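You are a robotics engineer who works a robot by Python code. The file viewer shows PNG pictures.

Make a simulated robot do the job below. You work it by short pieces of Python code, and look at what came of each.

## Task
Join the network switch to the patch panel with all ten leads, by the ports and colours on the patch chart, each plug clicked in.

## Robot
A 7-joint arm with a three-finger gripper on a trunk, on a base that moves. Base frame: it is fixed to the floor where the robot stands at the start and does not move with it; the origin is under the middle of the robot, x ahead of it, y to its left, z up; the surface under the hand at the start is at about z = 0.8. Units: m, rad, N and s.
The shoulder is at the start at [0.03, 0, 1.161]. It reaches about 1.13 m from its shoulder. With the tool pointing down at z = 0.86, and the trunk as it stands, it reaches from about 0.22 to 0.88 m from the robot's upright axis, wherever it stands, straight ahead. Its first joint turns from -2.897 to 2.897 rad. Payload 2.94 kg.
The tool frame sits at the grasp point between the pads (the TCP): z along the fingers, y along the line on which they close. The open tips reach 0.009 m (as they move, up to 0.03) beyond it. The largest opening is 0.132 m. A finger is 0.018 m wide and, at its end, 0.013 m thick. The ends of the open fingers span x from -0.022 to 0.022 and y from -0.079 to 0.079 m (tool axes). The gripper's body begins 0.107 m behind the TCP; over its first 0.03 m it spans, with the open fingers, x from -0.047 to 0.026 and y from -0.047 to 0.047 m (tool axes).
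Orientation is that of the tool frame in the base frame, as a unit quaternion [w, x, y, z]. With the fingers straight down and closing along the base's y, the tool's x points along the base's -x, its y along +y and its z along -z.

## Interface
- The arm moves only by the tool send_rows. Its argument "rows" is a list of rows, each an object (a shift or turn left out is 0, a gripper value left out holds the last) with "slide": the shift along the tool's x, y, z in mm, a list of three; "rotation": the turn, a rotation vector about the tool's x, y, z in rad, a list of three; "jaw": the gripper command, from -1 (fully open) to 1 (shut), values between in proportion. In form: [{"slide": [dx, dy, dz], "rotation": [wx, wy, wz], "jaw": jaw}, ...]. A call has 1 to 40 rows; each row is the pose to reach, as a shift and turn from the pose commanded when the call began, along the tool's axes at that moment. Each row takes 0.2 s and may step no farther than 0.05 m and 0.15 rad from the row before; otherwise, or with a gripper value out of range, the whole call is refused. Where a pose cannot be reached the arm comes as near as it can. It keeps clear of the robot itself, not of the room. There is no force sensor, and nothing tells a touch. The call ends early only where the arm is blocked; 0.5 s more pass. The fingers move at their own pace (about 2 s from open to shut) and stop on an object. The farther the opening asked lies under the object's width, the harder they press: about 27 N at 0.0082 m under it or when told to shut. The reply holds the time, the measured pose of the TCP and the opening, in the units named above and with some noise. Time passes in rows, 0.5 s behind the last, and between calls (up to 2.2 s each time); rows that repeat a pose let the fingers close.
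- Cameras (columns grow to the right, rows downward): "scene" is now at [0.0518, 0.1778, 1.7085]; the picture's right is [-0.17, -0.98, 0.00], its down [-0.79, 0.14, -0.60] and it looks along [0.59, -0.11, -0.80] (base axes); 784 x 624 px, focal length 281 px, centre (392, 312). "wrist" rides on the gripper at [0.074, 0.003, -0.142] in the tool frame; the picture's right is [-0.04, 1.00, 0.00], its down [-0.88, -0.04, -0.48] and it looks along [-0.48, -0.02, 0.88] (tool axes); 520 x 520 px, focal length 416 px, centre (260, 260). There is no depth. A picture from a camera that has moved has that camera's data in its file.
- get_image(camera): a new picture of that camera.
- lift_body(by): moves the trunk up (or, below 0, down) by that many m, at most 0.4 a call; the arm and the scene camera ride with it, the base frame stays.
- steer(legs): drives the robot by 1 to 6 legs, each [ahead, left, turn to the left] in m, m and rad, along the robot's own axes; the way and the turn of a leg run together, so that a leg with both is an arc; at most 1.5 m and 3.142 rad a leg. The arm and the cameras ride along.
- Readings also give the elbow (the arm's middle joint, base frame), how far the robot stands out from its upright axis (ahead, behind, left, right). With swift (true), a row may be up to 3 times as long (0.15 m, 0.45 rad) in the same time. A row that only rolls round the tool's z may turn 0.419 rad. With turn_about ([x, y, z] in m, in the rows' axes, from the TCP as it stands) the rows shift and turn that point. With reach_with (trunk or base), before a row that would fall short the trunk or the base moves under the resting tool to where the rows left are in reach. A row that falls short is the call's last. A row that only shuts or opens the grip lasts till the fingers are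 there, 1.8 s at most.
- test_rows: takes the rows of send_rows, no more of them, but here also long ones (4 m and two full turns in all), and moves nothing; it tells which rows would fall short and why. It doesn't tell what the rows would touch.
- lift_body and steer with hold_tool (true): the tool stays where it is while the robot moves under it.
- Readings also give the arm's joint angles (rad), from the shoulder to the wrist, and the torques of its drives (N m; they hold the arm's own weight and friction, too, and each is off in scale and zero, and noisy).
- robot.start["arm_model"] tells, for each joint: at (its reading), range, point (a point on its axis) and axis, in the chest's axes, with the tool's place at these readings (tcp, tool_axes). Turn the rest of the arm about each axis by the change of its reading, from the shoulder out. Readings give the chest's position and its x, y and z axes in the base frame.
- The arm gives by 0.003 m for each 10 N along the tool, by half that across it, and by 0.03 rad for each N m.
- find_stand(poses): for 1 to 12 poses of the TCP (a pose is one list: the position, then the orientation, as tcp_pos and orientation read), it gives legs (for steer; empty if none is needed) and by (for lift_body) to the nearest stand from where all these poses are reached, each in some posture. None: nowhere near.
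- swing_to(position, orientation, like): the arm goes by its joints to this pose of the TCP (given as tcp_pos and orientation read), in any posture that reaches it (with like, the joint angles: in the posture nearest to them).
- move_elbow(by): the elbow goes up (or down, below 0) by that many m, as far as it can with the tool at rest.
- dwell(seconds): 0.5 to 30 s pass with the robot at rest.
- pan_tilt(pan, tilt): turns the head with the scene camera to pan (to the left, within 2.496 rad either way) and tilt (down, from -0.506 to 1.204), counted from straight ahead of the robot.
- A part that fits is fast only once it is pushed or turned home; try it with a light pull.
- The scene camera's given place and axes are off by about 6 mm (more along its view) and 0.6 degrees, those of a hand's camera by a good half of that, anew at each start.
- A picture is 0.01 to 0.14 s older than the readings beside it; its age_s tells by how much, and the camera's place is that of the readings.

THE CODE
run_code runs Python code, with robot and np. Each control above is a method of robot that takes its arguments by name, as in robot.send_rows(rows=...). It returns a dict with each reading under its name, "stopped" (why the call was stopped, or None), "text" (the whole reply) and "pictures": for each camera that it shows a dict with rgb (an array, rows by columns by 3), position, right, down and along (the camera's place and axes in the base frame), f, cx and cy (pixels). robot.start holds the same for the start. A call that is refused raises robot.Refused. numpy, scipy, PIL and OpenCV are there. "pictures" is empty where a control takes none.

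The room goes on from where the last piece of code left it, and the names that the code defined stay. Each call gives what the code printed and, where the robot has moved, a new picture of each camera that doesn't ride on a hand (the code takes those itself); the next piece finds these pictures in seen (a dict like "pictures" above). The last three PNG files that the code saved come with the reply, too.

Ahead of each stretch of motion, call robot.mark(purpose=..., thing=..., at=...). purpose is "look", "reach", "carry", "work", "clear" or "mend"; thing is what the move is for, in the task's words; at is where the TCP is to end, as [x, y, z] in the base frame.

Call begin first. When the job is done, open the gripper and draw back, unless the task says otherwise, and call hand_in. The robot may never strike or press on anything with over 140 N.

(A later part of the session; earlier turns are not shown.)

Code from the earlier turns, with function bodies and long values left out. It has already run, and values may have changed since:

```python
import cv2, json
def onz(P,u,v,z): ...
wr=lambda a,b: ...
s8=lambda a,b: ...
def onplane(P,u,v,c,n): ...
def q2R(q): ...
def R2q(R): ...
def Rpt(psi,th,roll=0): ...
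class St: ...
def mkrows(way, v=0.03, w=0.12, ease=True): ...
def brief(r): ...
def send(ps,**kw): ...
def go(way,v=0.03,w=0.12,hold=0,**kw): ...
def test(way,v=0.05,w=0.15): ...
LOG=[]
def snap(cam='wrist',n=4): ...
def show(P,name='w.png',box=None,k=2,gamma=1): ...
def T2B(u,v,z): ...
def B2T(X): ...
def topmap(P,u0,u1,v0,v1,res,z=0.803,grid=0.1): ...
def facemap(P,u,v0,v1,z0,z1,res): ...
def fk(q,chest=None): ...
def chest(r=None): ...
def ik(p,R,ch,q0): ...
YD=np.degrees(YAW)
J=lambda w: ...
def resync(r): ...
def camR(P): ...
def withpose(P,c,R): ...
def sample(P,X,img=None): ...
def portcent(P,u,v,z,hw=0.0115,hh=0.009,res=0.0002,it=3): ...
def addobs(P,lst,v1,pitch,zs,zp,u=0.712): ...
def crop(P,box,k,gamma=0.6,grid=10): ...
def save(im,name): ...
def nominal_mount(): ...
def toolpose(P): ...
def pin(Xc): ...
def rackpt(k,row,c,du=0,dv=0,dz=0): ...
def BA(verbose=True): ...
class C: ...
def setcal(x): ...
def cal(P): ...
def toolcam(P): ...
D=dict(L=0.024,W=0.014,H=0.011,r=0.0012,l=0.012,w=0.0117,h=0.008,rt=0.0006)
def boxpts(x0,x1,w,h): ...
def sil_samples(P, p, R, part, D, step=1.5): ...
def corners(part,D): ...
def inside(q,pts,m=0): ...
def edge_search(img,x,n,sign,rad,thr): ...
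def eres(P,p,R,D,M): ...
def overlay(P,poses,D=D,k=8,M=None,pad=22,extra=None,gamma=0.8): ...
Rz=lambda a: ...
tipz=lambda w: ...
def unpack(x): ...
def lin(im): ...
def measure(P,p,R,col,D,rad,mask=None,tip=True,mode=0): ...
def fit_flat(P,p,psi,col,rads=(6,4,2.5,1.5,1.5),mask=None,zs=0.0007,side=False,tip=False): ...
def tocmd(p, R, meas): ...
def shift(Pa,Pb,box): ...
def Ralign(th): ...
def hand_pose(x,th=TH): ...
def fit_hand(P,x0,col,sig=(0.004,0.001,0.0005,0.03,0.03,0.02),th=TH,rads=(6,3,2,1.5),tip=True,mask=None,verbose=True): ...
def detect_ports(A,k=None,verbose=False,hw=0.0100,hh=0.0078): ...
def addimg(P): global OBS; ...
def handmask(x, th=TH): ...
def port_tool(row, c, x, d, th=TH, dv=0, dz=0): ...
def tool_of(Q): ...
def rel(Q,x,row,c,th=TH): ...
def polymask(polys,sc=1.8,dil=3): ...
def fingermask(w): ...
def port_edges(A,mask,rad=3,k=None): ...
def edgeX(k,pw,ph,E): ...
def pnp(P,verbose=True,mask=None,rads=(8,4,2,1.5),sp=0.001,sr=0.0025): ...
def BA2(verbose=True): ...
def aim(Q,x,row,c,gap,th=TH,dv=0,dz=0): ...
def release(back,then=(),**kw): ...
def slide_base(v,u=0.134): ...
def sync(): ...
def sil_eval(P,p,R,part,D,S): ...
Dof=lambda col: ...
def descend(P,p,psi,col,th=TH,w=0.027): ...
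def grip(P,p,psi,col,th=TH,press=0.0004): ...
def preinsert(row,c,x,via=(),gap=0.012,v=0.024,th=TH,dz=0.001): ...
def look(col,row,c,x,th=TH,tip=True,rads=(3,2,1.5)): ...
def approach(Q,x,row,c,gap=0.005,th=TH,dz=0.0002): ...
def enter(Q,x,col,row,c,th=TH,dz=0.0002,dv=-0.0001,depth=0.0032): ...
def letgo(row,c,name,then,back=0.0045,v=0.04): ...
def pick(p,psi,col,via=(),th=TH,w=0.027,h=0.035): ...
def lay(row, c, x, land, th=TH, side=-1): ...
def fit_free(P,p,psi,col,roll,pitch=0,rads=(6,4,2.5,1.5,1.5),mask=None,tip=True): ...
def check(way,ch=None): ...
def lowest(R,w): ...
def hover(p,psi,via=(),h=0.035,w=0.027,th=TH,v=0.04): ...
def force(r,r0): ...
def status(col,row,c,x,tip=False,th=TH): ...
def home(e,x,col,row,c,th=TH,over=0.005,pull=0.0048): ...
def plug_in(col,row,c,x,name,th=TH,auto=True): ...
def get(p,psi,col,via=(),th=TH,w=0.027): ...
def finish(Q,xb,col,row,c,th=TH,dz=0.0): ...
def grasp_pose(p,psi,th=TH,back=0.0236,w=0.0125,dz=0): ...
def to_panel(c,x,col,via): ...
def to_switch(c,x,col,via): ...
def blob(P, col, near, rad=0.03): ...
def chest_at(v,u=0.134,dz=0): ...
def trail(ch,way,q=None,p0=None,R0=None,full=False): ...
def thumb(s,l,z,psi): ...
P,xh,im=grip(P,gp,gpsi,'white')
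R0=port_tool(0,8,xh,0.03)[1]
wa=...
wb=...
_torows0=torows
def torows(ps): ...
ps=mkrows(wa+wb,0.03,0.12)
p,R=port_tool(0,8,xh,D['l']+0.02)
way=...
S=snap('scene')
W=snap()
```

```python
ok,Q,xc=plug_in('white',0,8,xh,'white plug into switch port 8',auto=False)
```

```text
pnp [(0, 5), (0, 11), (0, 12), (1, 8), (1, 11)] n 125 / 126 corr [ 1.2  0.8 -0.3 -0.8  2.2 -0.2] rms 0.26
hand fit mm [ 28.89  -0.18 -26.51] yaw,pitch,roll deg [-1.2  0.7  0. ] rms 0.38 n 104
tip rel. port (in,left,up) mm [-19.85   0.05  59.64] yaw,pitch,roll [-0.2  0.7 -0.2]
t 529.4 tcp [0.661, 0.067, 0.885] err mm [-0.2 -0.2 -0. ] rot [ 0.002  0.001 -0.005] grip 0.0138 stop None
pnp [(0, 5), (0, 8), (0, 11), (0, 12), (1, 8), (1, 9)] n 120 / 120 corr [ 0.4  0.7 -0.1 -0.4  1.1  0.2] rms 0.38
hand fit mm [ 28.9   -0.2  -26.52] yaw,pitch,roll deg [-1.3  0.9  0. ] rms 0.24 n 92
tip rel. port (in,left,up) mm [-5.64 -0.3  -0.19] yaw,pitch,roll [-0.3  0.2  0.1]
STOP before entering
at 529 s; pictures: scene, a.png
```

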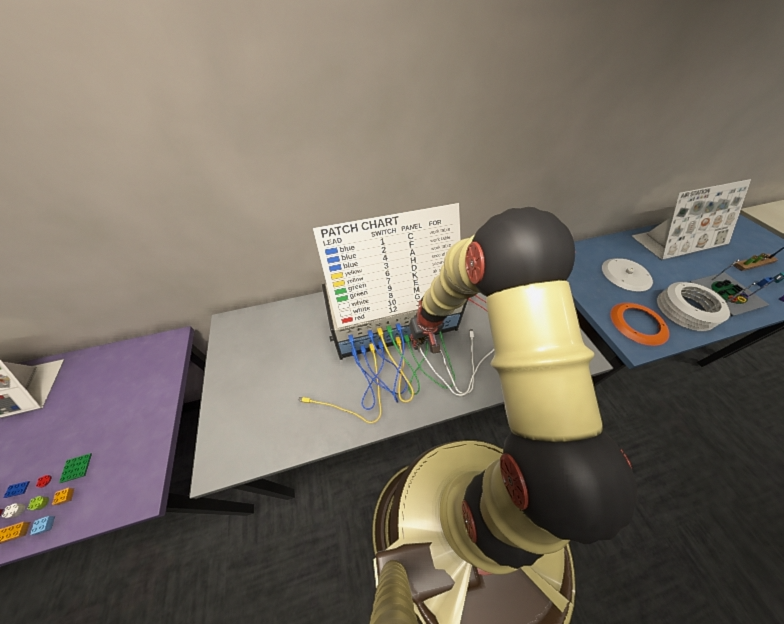

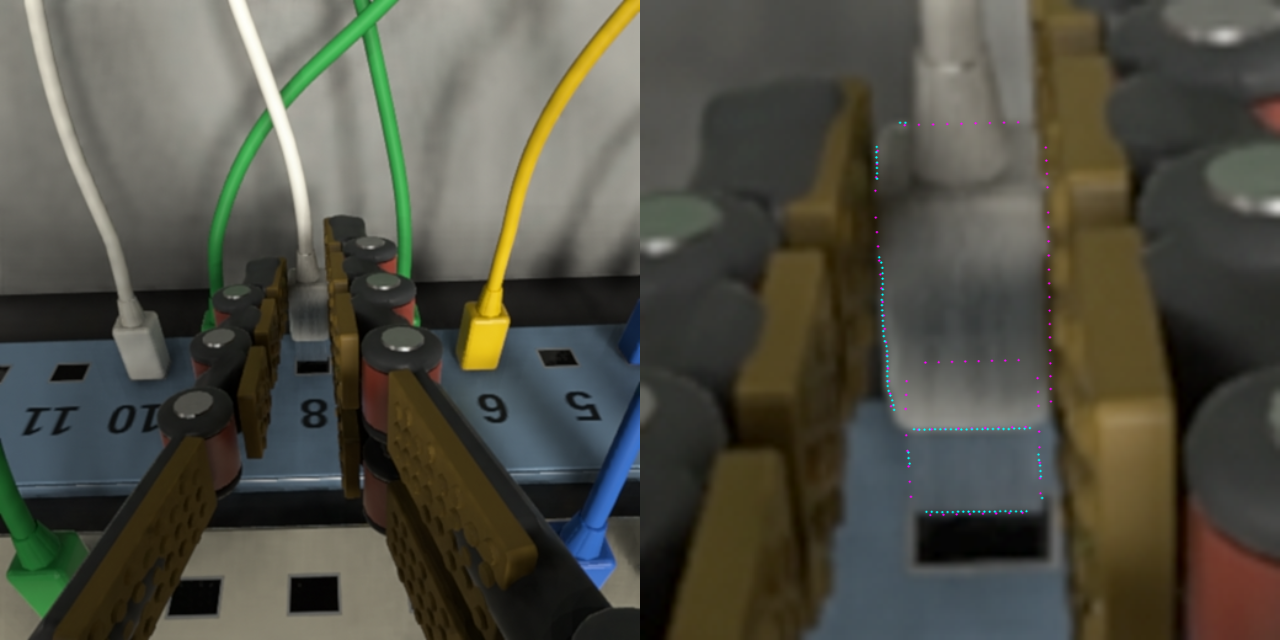

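```python
ok,Q,xc=finish(Q,C.xb,'white',0,8,dz=0.0001)
```

```text
t 530.6 tcp [0.6709, 0.0699, 0.8856] err mm [0.5 1.6 0.3] rot [ 0.002  0.002 -0.005] grip 0.0138 stop None
tip rel. port (in,left,up) mm [ 4.15 -0.29  0.46] yaw,pitch,roll [-0.7  0.2  0. ]
   in+up 4.62 unslipped [3.78 0.05 0.49] s 29.27 force N [ 3.1  0.2 -2.6]
t 531.7 tcp [0.6779, 0.0696, 0.8863] err mm [-3.8  0.2  1. ] rot [ 0.001  0.015 -0.007] grip 0.0138 stop None
tip rel. port (in,left,up) mm [11.03 -0.01  0.56] yaw,pitch,roll [-0.6  0.7  0.1]
   in+up 11.59 unslipped [10.57  0.3   0.68] s 29.36 force N [12.9  0.4 -4.1]
t 532.4 tcp [0.6768, 0.0697, 0.8853] err mm [ 4.9  1.3 -0. ] rot [ 0.002 -0.003 -0.005] grip 0.0138 stop None
tip rel. port (in,left,up) mm [10.84  0.06  0.76] yaw,pitch,roll [-0.6 -0.3 -0. ]
   in+up 11.6 unslipped [10.47  0.34  0.68] s 29.27 force N [-9.2 -1.9  3.7]
HELD
at 532 s; pictures: scene, a.png
```

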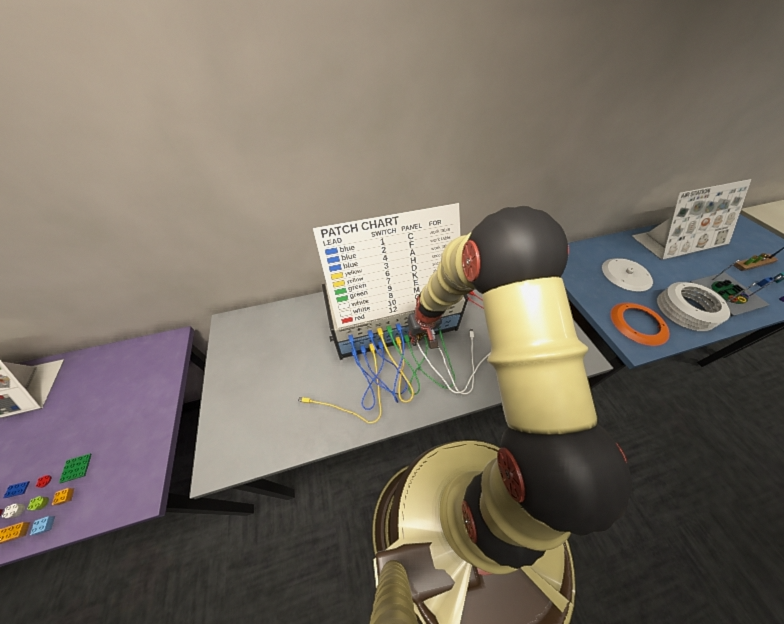

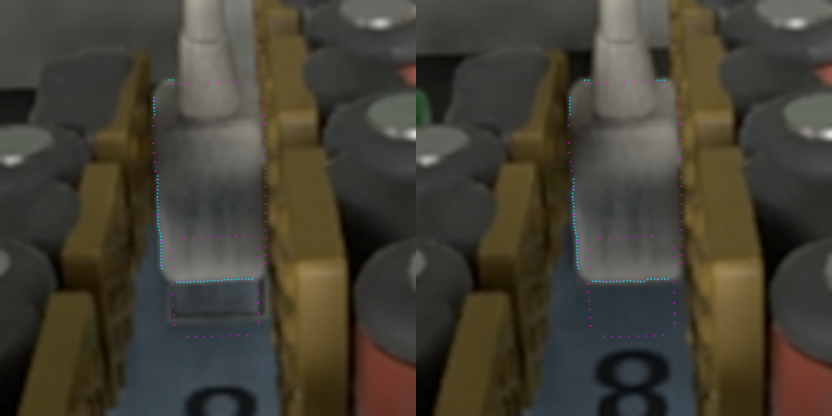

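```python
pa=T2B(0.688,-0.222,0.806);h0=-10
g,Rg=grasp_pose(pa,h0+YD)
r=letgo(0,8,'white plug in switch port 8',[(T2B(0.662,0.002,0.96),None,None),(T2B(0.65,-0.005,1.015),None,None)],back=0.0042)
robot.mark(purpose='reach',thing='white lead',at=g.tolist())
r=go([(T2B(0.645,-0.10,1.015),Rpt(YD-4,12),J(0.027)),(T2B(0.655,-0.195,0.97),Rg),(g+[0,0,0.08],Rg,None,0.03)],v=0.04,w=0.14);sync()
W=snap();S=snap('scene');b=blob(W,'white',pa);print(B2T(b[0]),b[1]-YD)
save(np.hstack([cv2.resize(S['rgb'][260:440,380:560],(780,780),interpolation=cv2.INTER_CUBIC),cv2.resize(W['rgb'],(780,780))]),'a.png')
```

```text
t 533.9 tcp [0.6772, 0.0694, 0.8857] err mm [1.1 0.6 0.4] rot [-0.001  0.     0.003] grip 0.02 stop None
t 535.4 tcp [0.6474, 0.0608, 1.0164] err mm [0.1 0.9 1.4] rot [-0.003 -0.006  0.001] grip 0.02 stop None
t 538.1 tcp [0.6777, -0.1478, 0.9076] err mm [ 0.3  2.2 -4.3] rot [ 0.006  0.007 -0.003] grip 0.0267 stop None
[ 0.67865744 -0.22382699  0.806     ] -26.692594213274496
at 538 s; pictures: scene, a.png
```

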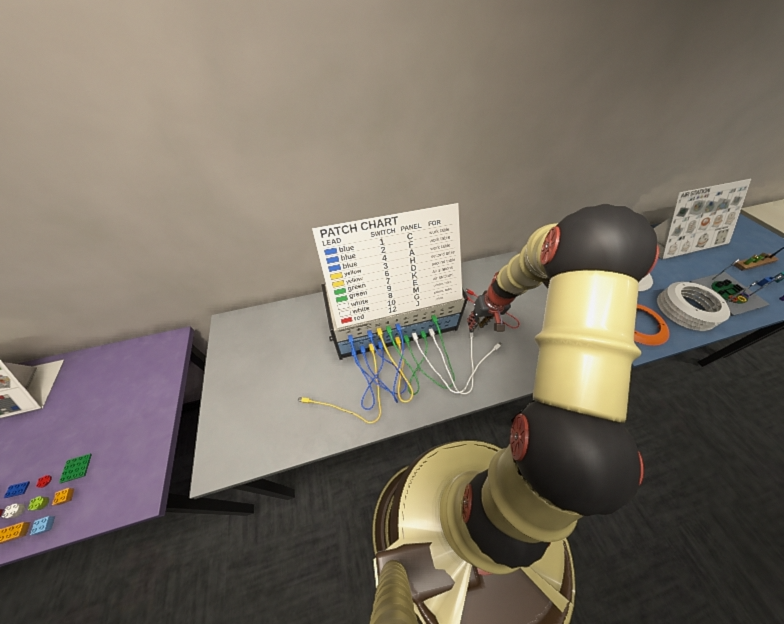

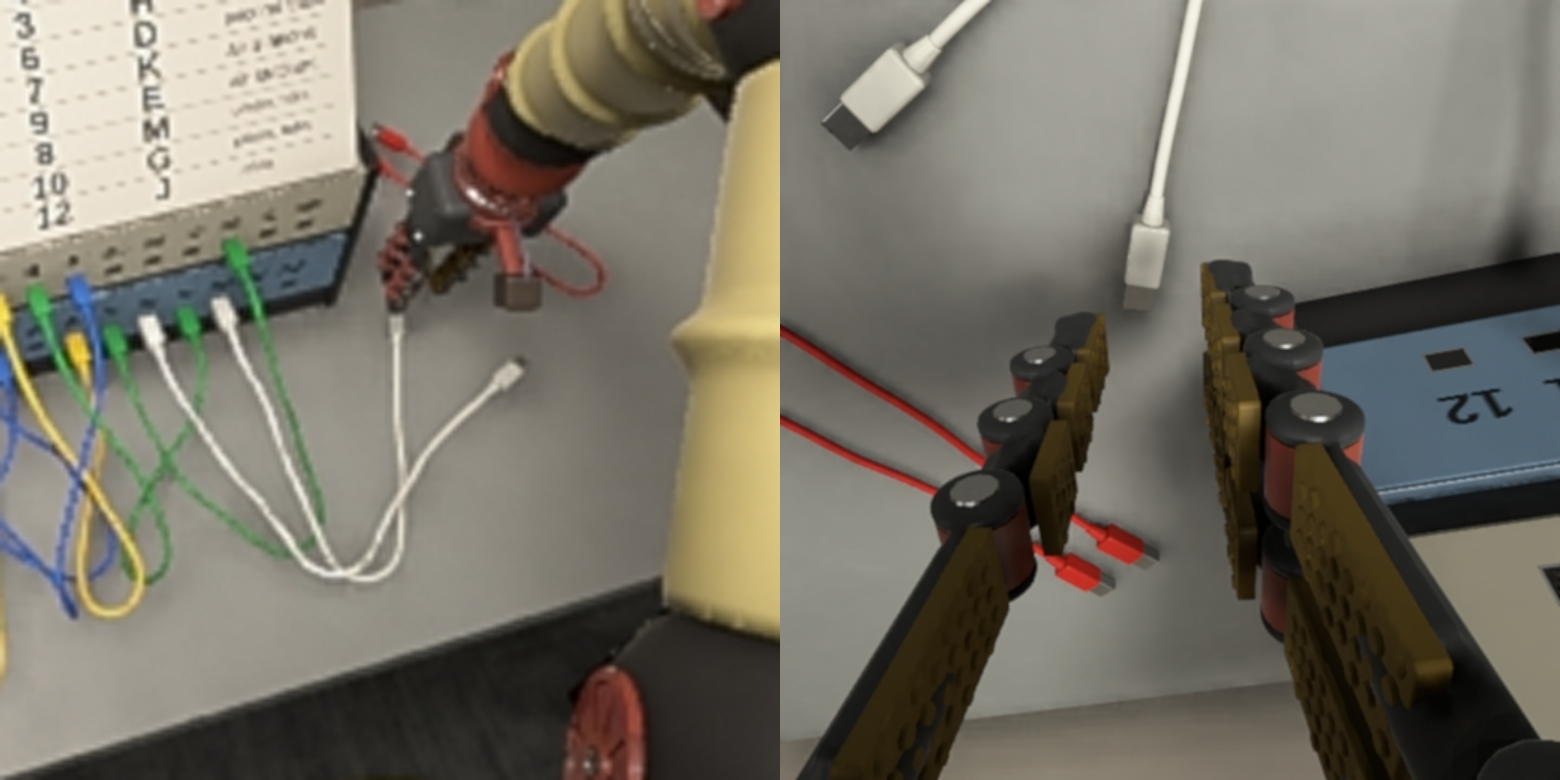

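```python
gp,gpsi,im=fit_flat(cal(W),b[0],-22+YD,'white',rads=(6,3,2,1.5),zs=0.0003,tip=True)
xh=get(gp,gpsi,'white');print(xh)
```

```text
flat fit T [ 0.6762 -0.2215  0.806 ] psiT -18.8 rms 0.5 n 71
t 539.3 tcp [0.6648, -0.1471, 0.8664] err mm [-1.5 -0.9 -0.5] rot [-0.    -0.002 -0.002] grip 0.0267 stop None
flat fit T [ 0.6751 -0.2216  0.806 ] psiT -22.1 rms 0.34 n 85
free fit T [ 0.6709 -0.2194  0.8109] psiT,pitch,roll [-22.9 -10.2   5.8] rms 0.25 n 71
not flat
None
at 539 s; pictures: scene, a.png
```

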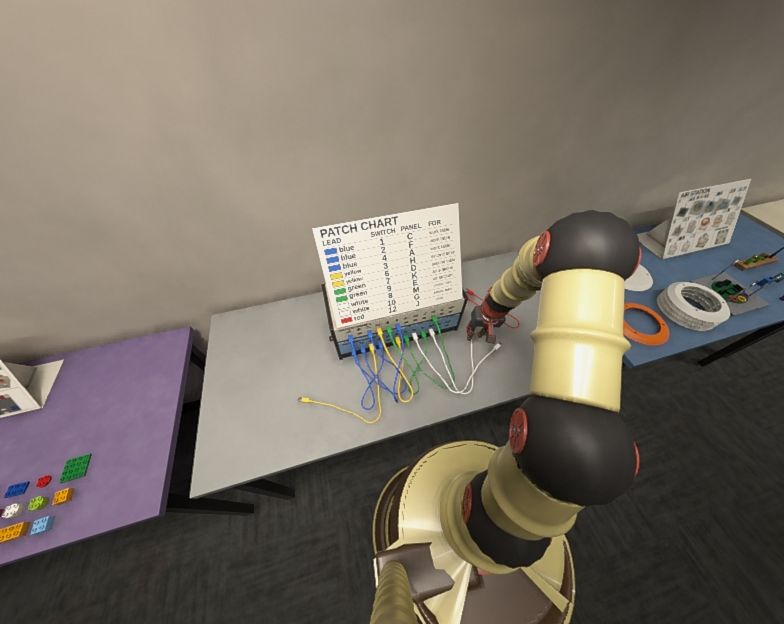

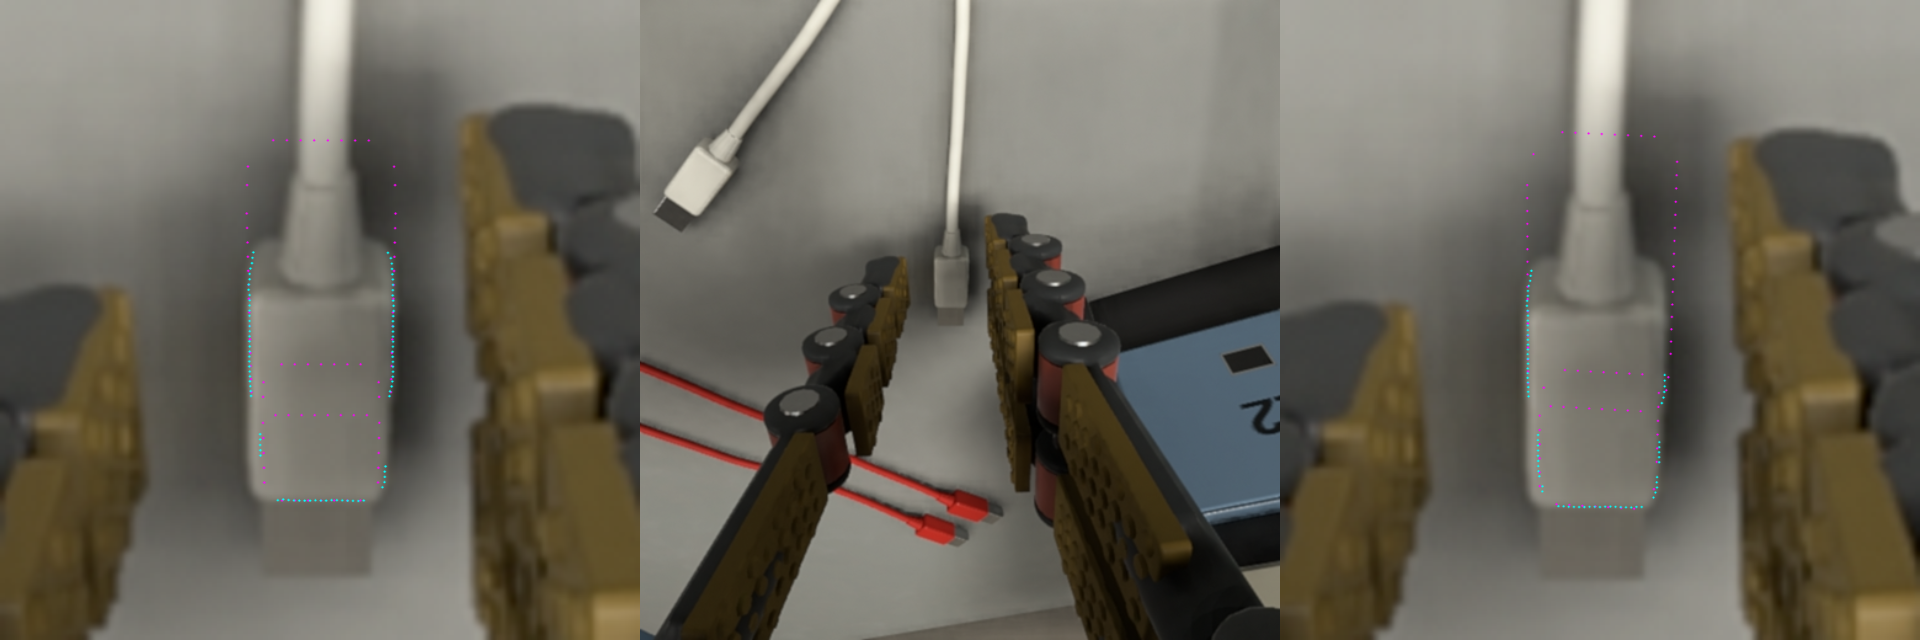

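```python
P=C.last[0];gp=T2B(0.6751,-0.2216,0.806)+Rz(np.radians(-22+YD))[:,0]*0.0108
gp,gpsi,im0=fit_flat(cal(P),gp,-22+YD,'white',rads=(3,2,1.5),zs=0.0003,tip=True)
pf,af,imf=fit_free(cal(P),gp,gpsi,'white',0,rads=(2,1.5))
if abs(af[1])<5 and abs(af[2])<7:
    P,gp,gpsi,im2=descend(P,gp,gpsi,'white')
    P,xh,im=grip(P,gp,gpsi,'white')
    save(np.hstack([im0,im2,im]),'a.png')
else: save(np.hstack([im0,imf]),'a.png')
```

```text
flat fit T [ 0.6851 -0.226   0.806 ] psiT -22.9 rms 0.18 n 136
free fit T [ 0.685  -0.2259  0.806 ] psiT,pitch,roll [-22.9   1.5  -0.2] rms 0.15 n 136
t 540.9 tcp [0.6765, -0.1488, 0.8361] err mm [-0.3 -0.3  2.1] rot [0.    0.001 0.005] grip 0.0267 stop None
flat fit T [ 0.6851 -0.2265  0.806 ] psiT -23.1 rms 0.18 n 138
to go (fwd,left,up) mm [ 0.2 -0.1 -3.7] t6 -0.62 -0.47
t 542.4 tcp [0.6768, -0.1491, 0.8321] err mm [-0.1 -0.5  2. ] rot [0.005 0.003 0.004] grip 0.014 stop None
h by readings -26.08 contact -26.53 t6 -0.53 t4 -8.26 -8.36
hand fit mm [ 30.75  -0.64 -26.51] yaw,pitch,roll deg [-2.1  0.  -0. ] rms 0.21 n 103
at 542 s; pictures: scene, a.png
```

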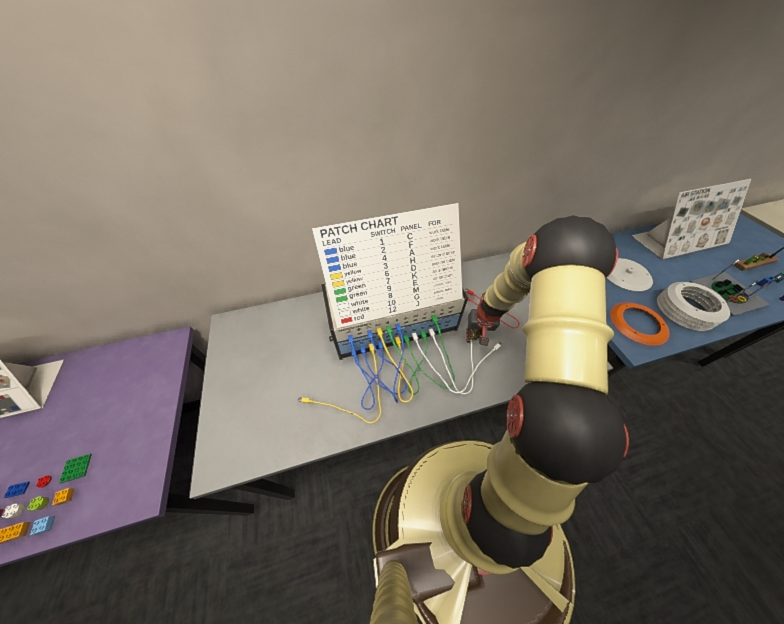

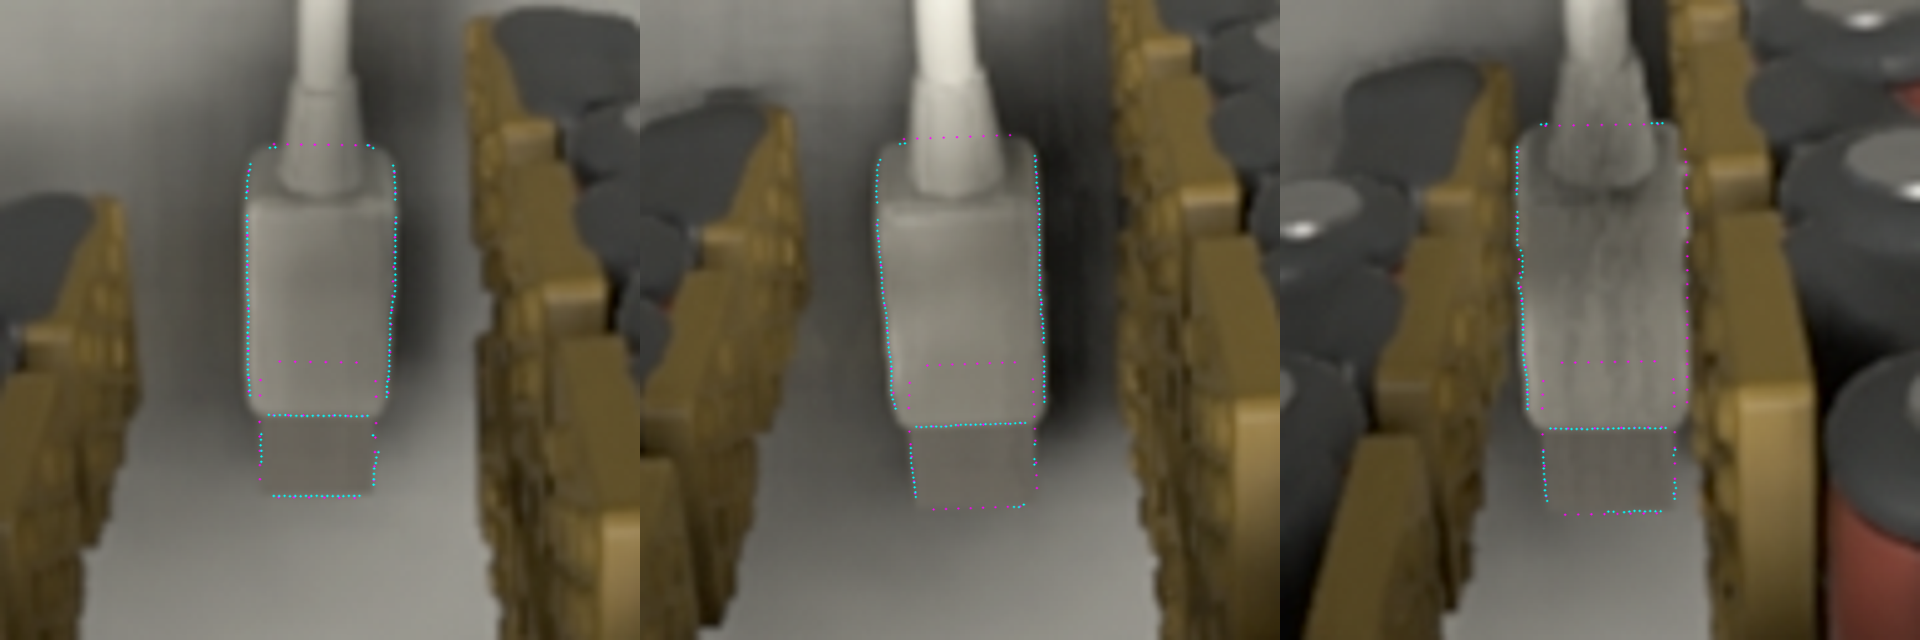

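```python
to_panel(7,xh,'white',[(T2B(0.658,-0.215,0.94),Rpt(YD-20,12),None,0.018),(T2B(0.648,-0.155,1.012),Rpt(YD-12,12),None,0.02),(T2B(0.642,-0.03,1.025),Rpt(YD-1,12),None,0.022)])
S=snap('scene');W=snap()
save(np.hstack([cv2.resize(S['rgb'][260:460,330:530],(780,780),interpolation=cv2.INTER_CUBIC),cv2.resize(W['rgb'],(780,780))]),'a.png')
```

```text
t 547.1 tcp [0.6421, 0.1002, 1.0077] err mm [0.4 1.  2.4] rot [ 0.004 -0.005  0.004] grip 0.014 stop None
at 547 s; pictures: scene, a.png
```

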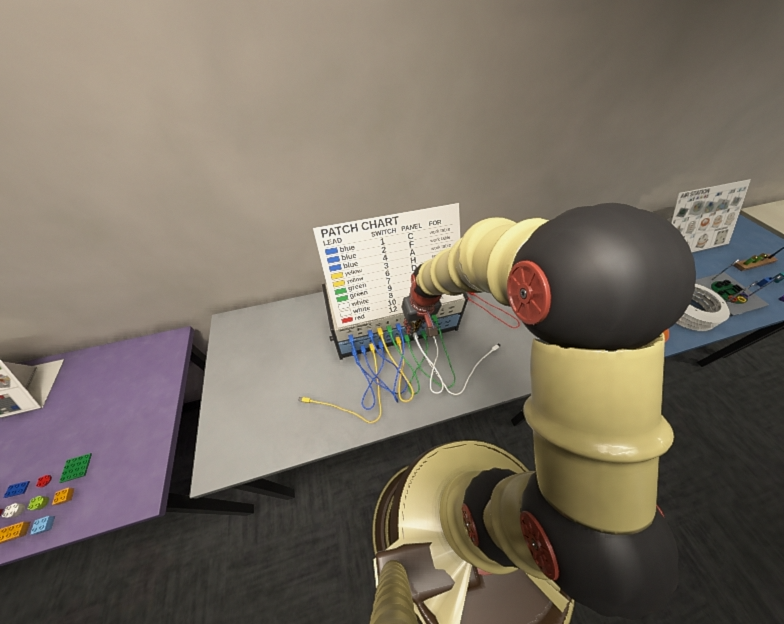

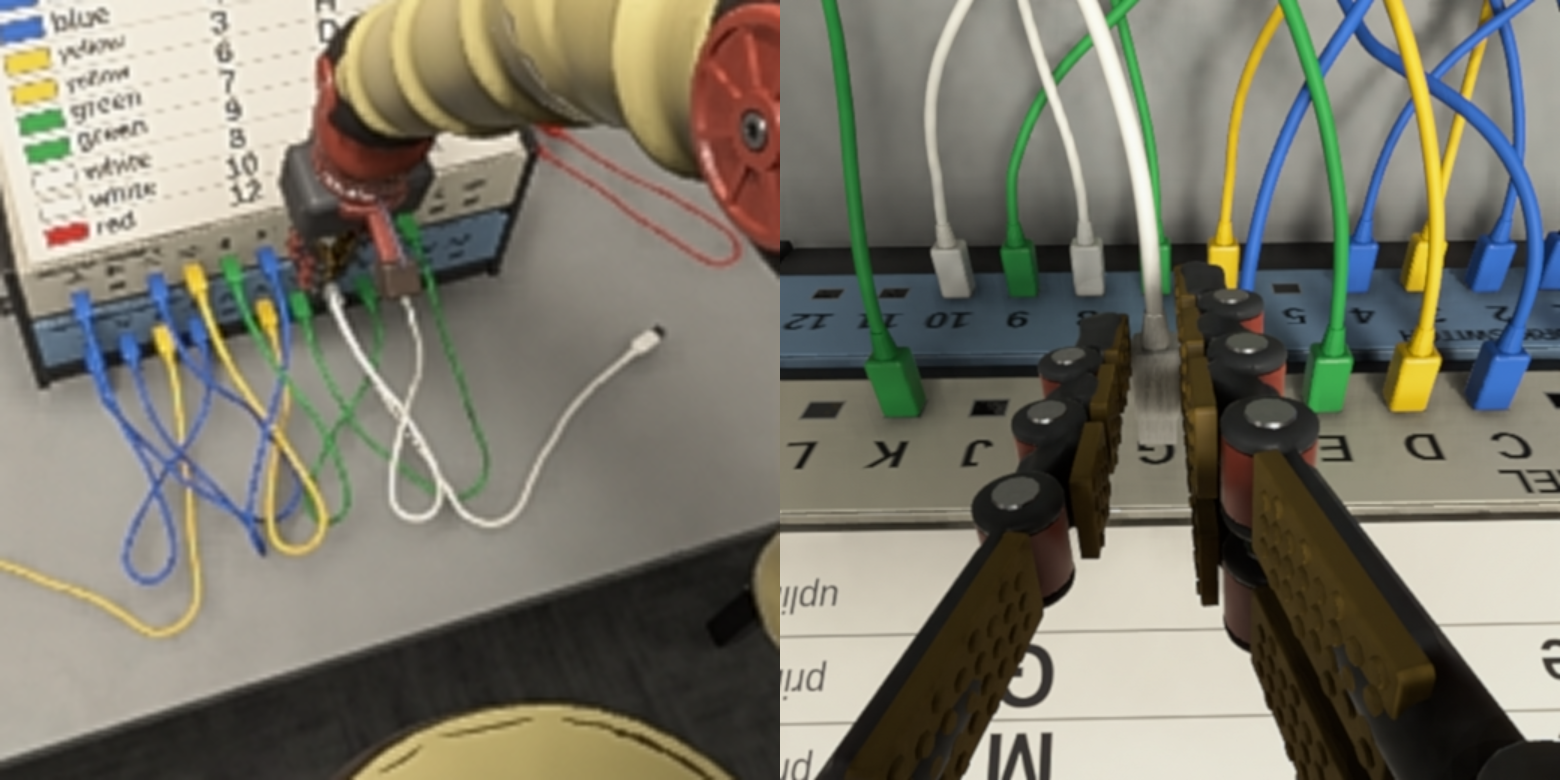

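```python
ok,Q,xc=plug_in('white',1,7,xh,'white plug into panel port G',auto=False)
```

```text
pnp [(0, 5), (0, 11), (0, 12), (1, 2), (1, 9), (1, 11)] n 142 / 142 corr [-0.4  0.1  0.6 -1.3  1.5 -0.3] rms 0.22
hand fit mm [ 30.86  -0.68 -26.51] yaw,pitch,roll deg [-2.2  0.4 -0.1] rms 0.54 n 79
tip rel. port (in,left,up) mm [-20.57   1.35  37.8 ] yaw,pitch,roll [0.1 0.3 0. ]
t 549.3 tcp [0.656, 0.0984, 0.9707] err mm [-1.6 -1.9  0.7] rot [-0.006  0.005  0.003] grip 0.014 stop None
pnp [(0, 5), (0, 11), (0, 12), (1, 7), (1, 9), (1, 11)] n 104 / 105 corr [ 0.8  0.6 -0.3  0.7  1.2 -0.5] rms 0.22
hand fit mm [ 30.76  -0.82 -26.52] yaw,pitch,roll deg [-2.6  0.6 -0. ] rms 0.33 n 102
tip rel. port (in,left,up) mm [-5.81 -0.91 -0.01] yaw,pitch,roll [-0.2  0.4 -0.1]
STOP before entering
at 549 s; pictures: scene, a.png
```

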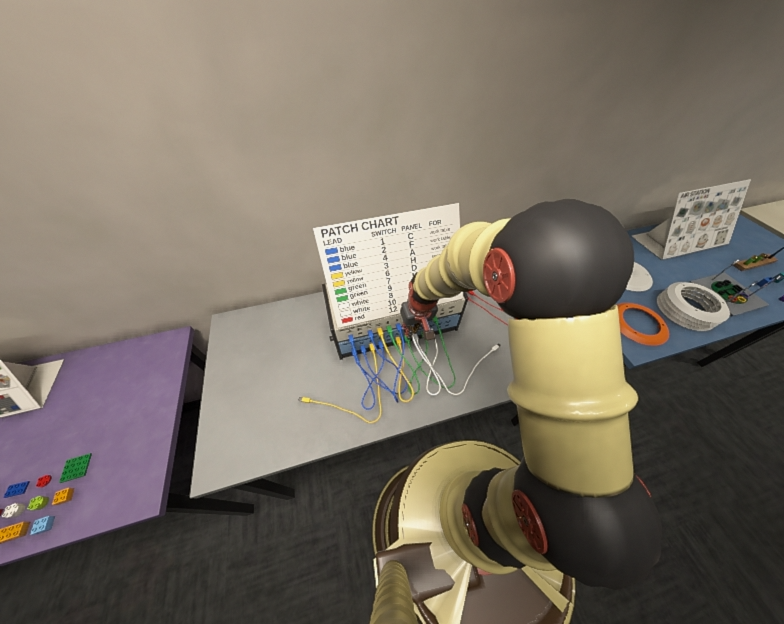

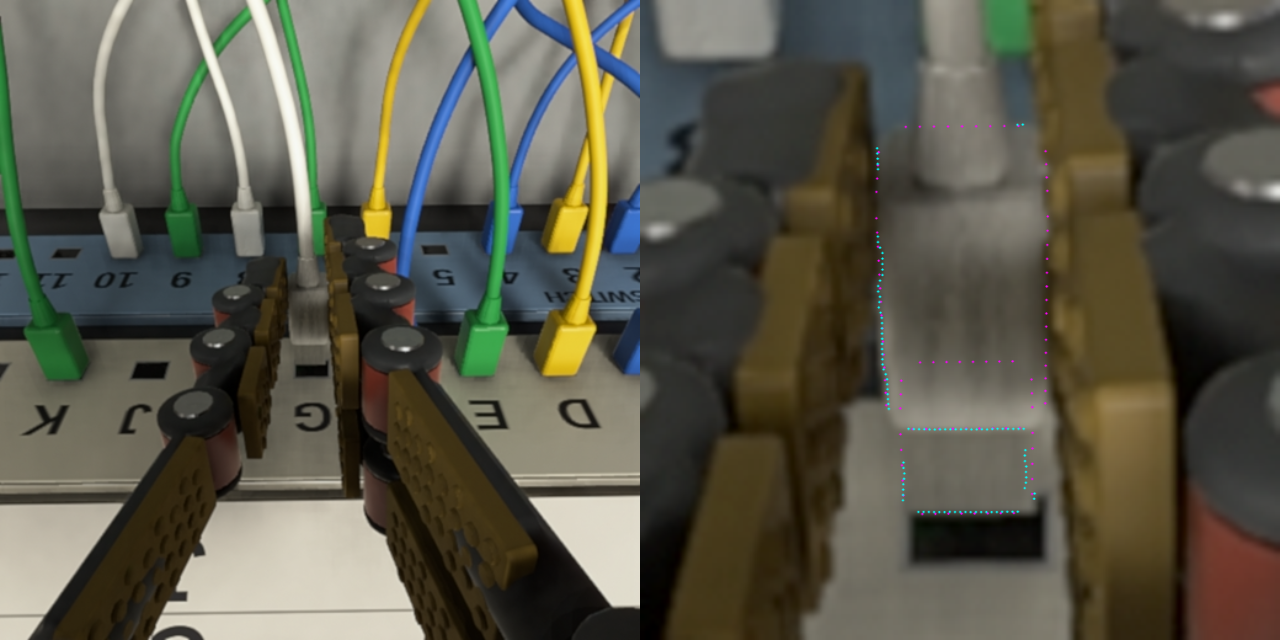

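```python
ok,Q,xc=finish(Q,C.xb,'white',1,7,dz=0.0001)
```

```text
t 550.6 tcp [0.6661, 0.1007, 0.9704] err mm [-0.8 -1.4  0.3] rot [-0.008  0.007  0.001] grip 0.014 stop None
tip rel. port (in,left,up) mm [ 4.41 -0.08 -0.23] yaw,pitch,roll [-0.1  0.5 -0.2]
   in+up 4.19 unslipped [ 3.8  -0.09 -0.13] s 31.37 force N [ 3.7  1.6 -0.1]
t 551.7 tcp [0.6723, 0.1016, 0.97] err mm [-5.6 -1.5 -0.1] rot [-0.005  0.015  0.004] grip 0.014 stop None
tip rel. port (in,left,up) mm [11.57 -0.32 -0.38] yaw,pitch,roll [-0.1  0.7 -0.2]
   in+up 11.18 unslipped [10.95 -0.34 -0.25] s 31.38 force N [12.7  0.8 -4.3]
t 552.6 tcp [0.6716, 0.1005, 0.9705] err mm [ 3.4 -1.7  0.4] rot [-0.005 -0.001  0.001] grip 0.014 stop None
tip rel. port (in,left,up) mm [11.32 -0.23 -0.16] yaw,pitch,roll [ 0.1 -0.3 -0.2]
   in+up 11.16 unslipped [10.76 -0.35 -0.25] s 31.33 force N [-9.5  0.6  2. ]
HELD
at 553 s; pictures: scene, a.png
```

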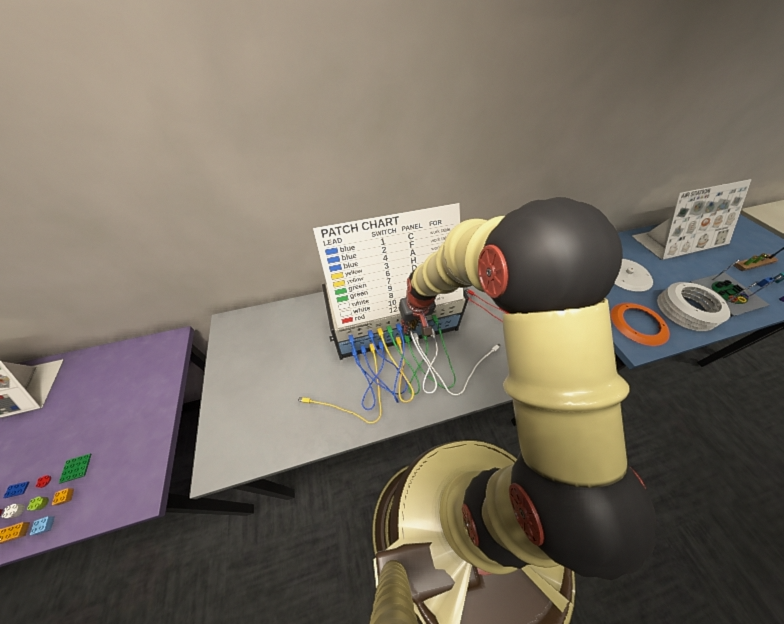

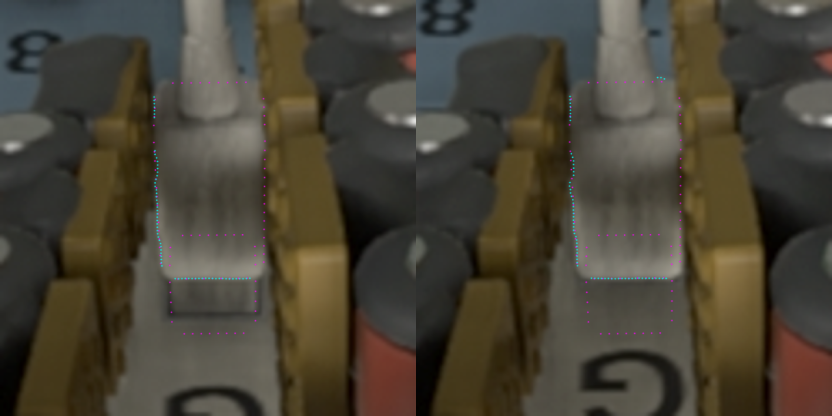

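```python
Wy=[P for P in LOG if P['cam']=='wrist' and abs(B2T(P['cmd'][0])[1]-0.497)<0.01 and B2T(P['cmd'][0])[0]<0.56][0]
b=blob(Wy,'yellow',T2B(0.595,0.415,0.806));print(B2T(b[0]),b[1]-YD)
gp,gpsi,im=fit_flat(cal(Wy),*b,'yellow',rads=(8,5,3,2,1.5),zs=0.0003,tip=True)
g,Rg=grasp_pose(gp,gpsi)
r=letgo(1,7,'white plug in panel port G',[(T2B(0.652,0.036,1.03),None,None)],back=0.0036)
robot.mark(purpose='reach',thing='yellow lead',at=g.tolist())
r=go([(T2B(0.625,0.12,1.04),Rpt(YD+14,12),J(0.027)),(T2B(0.595,0.32,1.01),Rpt(YD+50,12)),(g+[0,0,0.08],Rg,None,0.03)],v=0.042,w=0.14);sync()
W=snap();gp,gpsi,im=fit_flat(cal(W),gp,gpsi,'yellow',rads=(6,3,2,1.5),zs=0.0003,tip=True)
save(np.hstack([im,cv2.resize(W['rgb'],(640,640))]),'a.png')
```

```text
[0.60035106 0.42386593 0.806     ] 63.74037435926384
flat fit T [0.5996 0.4223 0.8059] psiT 63.6 rms 0.44 n 149
t 554.0 tcp [0.6706, 0.1006, 0.9691] err mm [-1.1 -1.9 -1. ] rot [-0.004  0.007  0.002] grip 0.02 stop None
t 555.7 tcp [0.6434, 0.0989, 1.0299] err mm [-1.7 -2.  -0.1] rot [-0.004  0.007  0.002] grip 0.02 stop None
t 559.3 tcp [0.5446, 0.453, 0.9128] err mm [0.5 0.4 0.9] rot [0.002 0.001 0.003] grip 0.0268 stop None
flat fit T [0.6013 0.4273 0.806 ] psiT 64.5 rms 0.29 n 127
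at 559 s; pictures: scene, a.png
```

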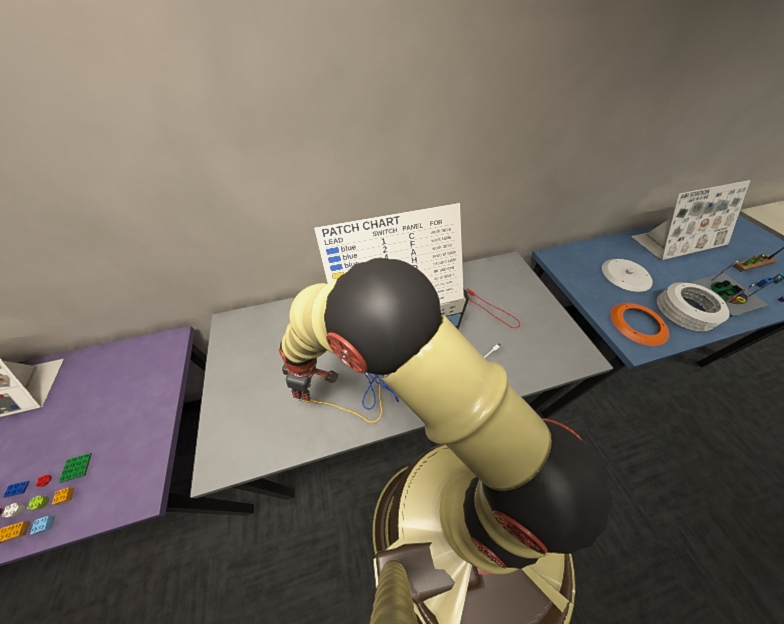

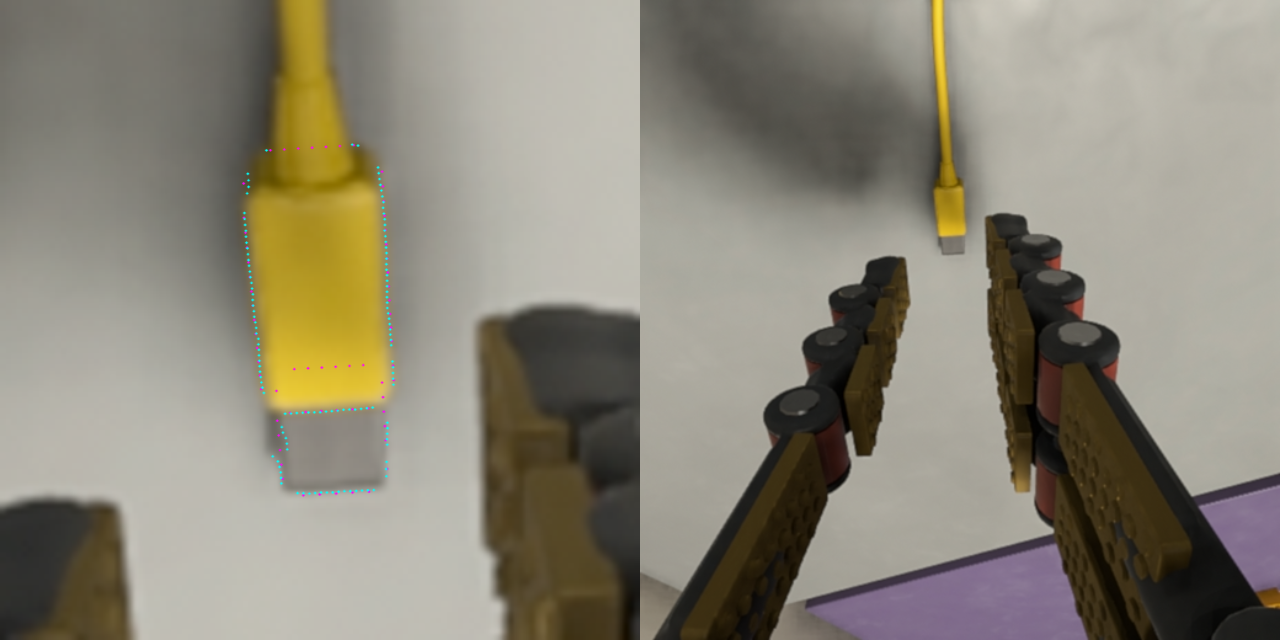

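```python
xh=get(gp,gpsi,'yellow')
if xh is not None:
    to_panel(8,xh,'yellow',[(T2B(0.59,0.37,0.95),Rpt(YD+52,12)),(T2B(0.595,0.26,1.035),Rpt(YD+28,12),None,0.024),(T2B(0.605,0.12,1.045),Rpt(YD+6,12),None,0.022),(T2B(0.622,0.025,1.03),Rpt(YD,12),None,0.02)])
    S=snap('scene');W=snap()
    save(np.hstack([cv2.resize(S['rgb'][260:460,310:510],(780,780),interpolation=cv2.INTER_CUBIC),cv2.resize(W['rgb'],(780,780))]),'a.png')
```

```text
t 560.4 tcp [0.5456, 0.4599, 0.8658] err mm [-0.1  2.4 -1.1] rot [-0.004 -0.004 -0.005] grip 0.0268 stop None
flat fit T [0.6015 0.4269 0.8059] psiT 64.1 rms 0.31 n 150
free fit T [0.6014 0.4268 0.8059] psiT,pitch,roll [64.1  1.9 -0. ] rms 0.27 n 151
t 562.2 tcp [0.5464, 0.4566, 0.8336] err mm [ 1.2 -1.2 -0.5] rot [ 0.001 -0.003  0.002] grip 0.0268 stop None
flat fit T [0.6018 0.4271 0.8058] psiT 64.0 rms 0.37 n 163
to go (fwd,left,up) mm [ 0.6  0.4 -1.8] t6 -0.46 -0.44
t 563.9 tcp [0.546, 0.4565, 0.832] err mm [ 1.  -2.  -0.1] rot [ 0.    -0.001 -0.003] grip 0.0139 stop None
h by readings -26.16 contact -26.53 t6 -0.72 t4 -7.91 -7.68
hand fit mm [ 29.69  -0.04 -26.55] yaw,pitch,roll deg [-1.3  0.4  0. ] rms 0.32 n 113
t 569.4 tcp [0.6454, 0.0656, 1.0033] err mm [-0.3 -1.7 -1.9] rot [-0.002 -0.003 -0.   ] grip 0.0139 stop None
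at 572 s; pictures: scene, b.png, a.png
```

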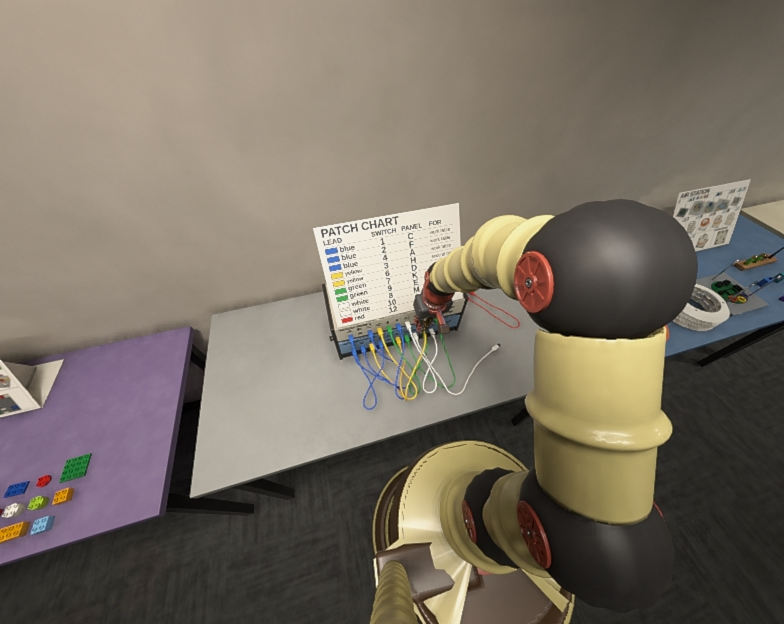

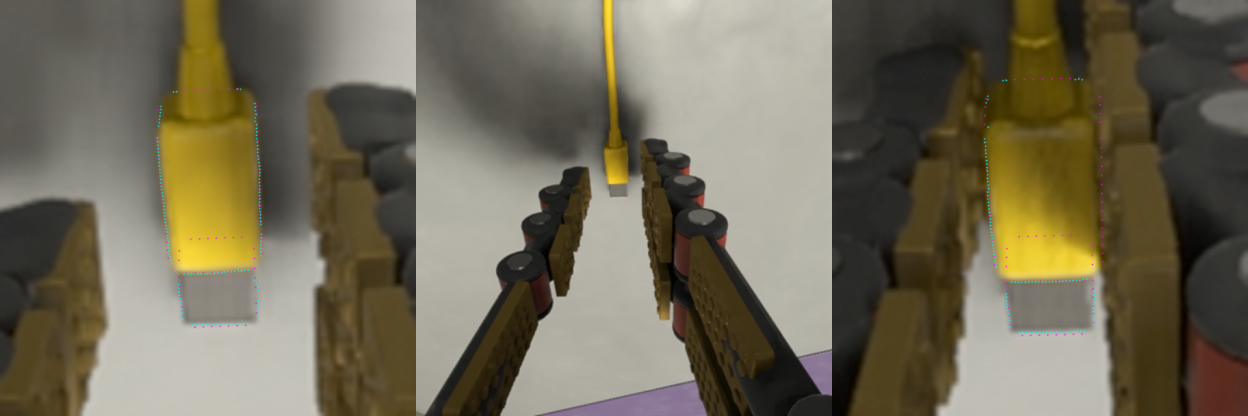

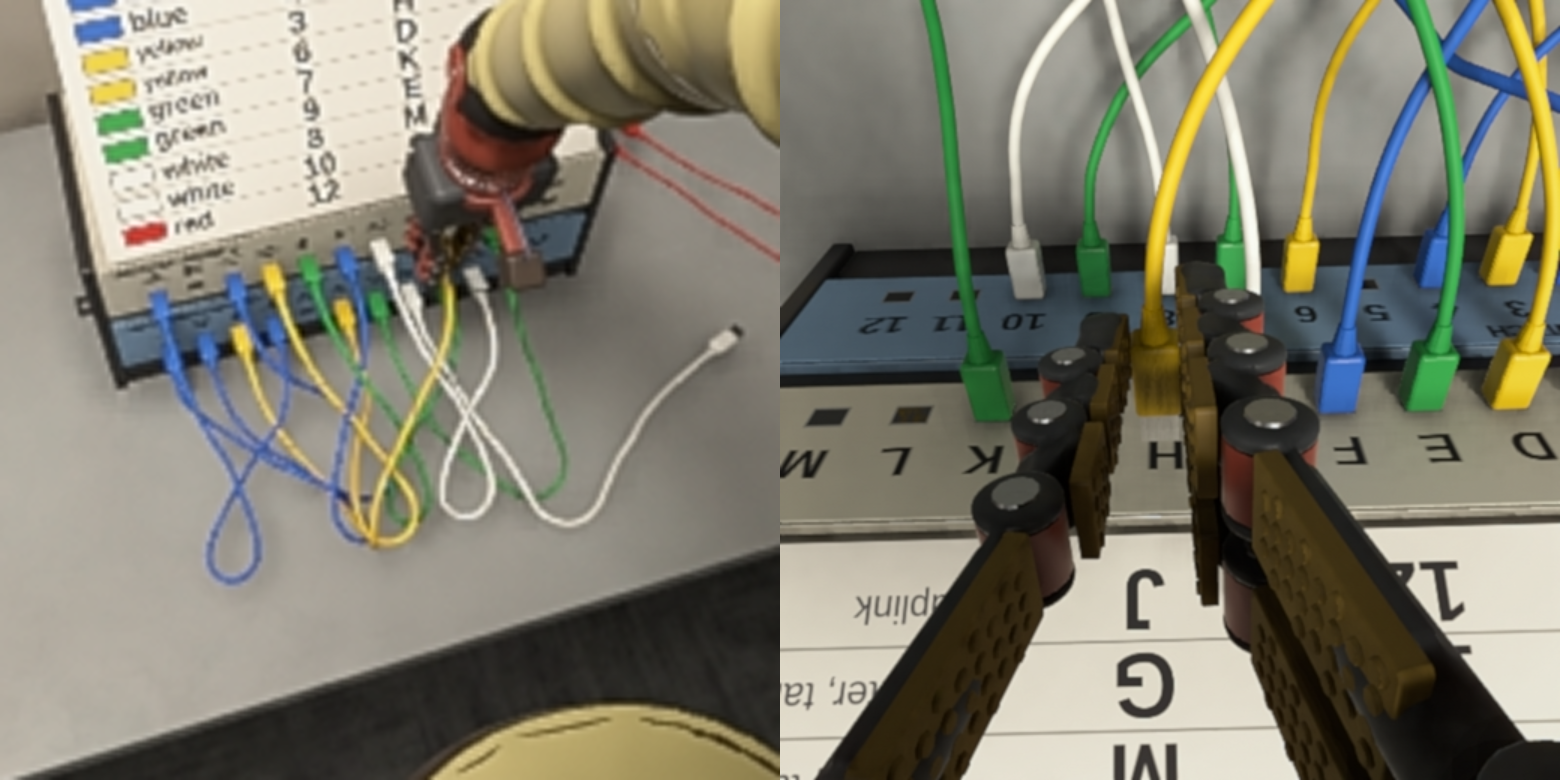

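```python
ok,Q,xc=plug_in('yellow',1,8,xh,'yellow plug into panel port H',auto=False)
```

```text
pnp [(0, 5), (0, 11), (0, 12), (1, 11), (1, 12)] n 111 / 111 corr [0.4 0.6 0.1 0.8 1.9 0.2] rms 0.25
hand fit mm [ 28.98   0.15 -26.55] yaw,pitch,roll deg [-1.2 -0.2 -0. ] rms 0.29 n 108
tip rel. port (in,left,up) mm [-20.3   -0.89  33.49] yaw,pitch,roll [ 0.1 -0.5 -0. ]
t 577.2 tcp [0.6622, 0.0675, 0.9708] err mm [ 1.4 -0.4  0.3] rot [ 0.    -0.     0.002] grip 0.0139 stop None
pnp [(0, 5), (0, 11), (0, 12), (1, 8), (1, 11), (1, 12)] n 95 / 95 corr [ 0.6  0.9 -0.5  1.4  1.9  0.7] rms 0.24
hand fit mm [ 29.21  -0.19 -26.56] yaw,pitch,roll deg [-2.1  0.6 -0. ] rms 0.33 n 109
tip rel. port (in,left,up) mm [-4.58 -0.71  0.23] yaw,pitch,roll [-0.9  0.5 -0. ]
STOP before entering
at 577 s; pictures: scene, a.png
```

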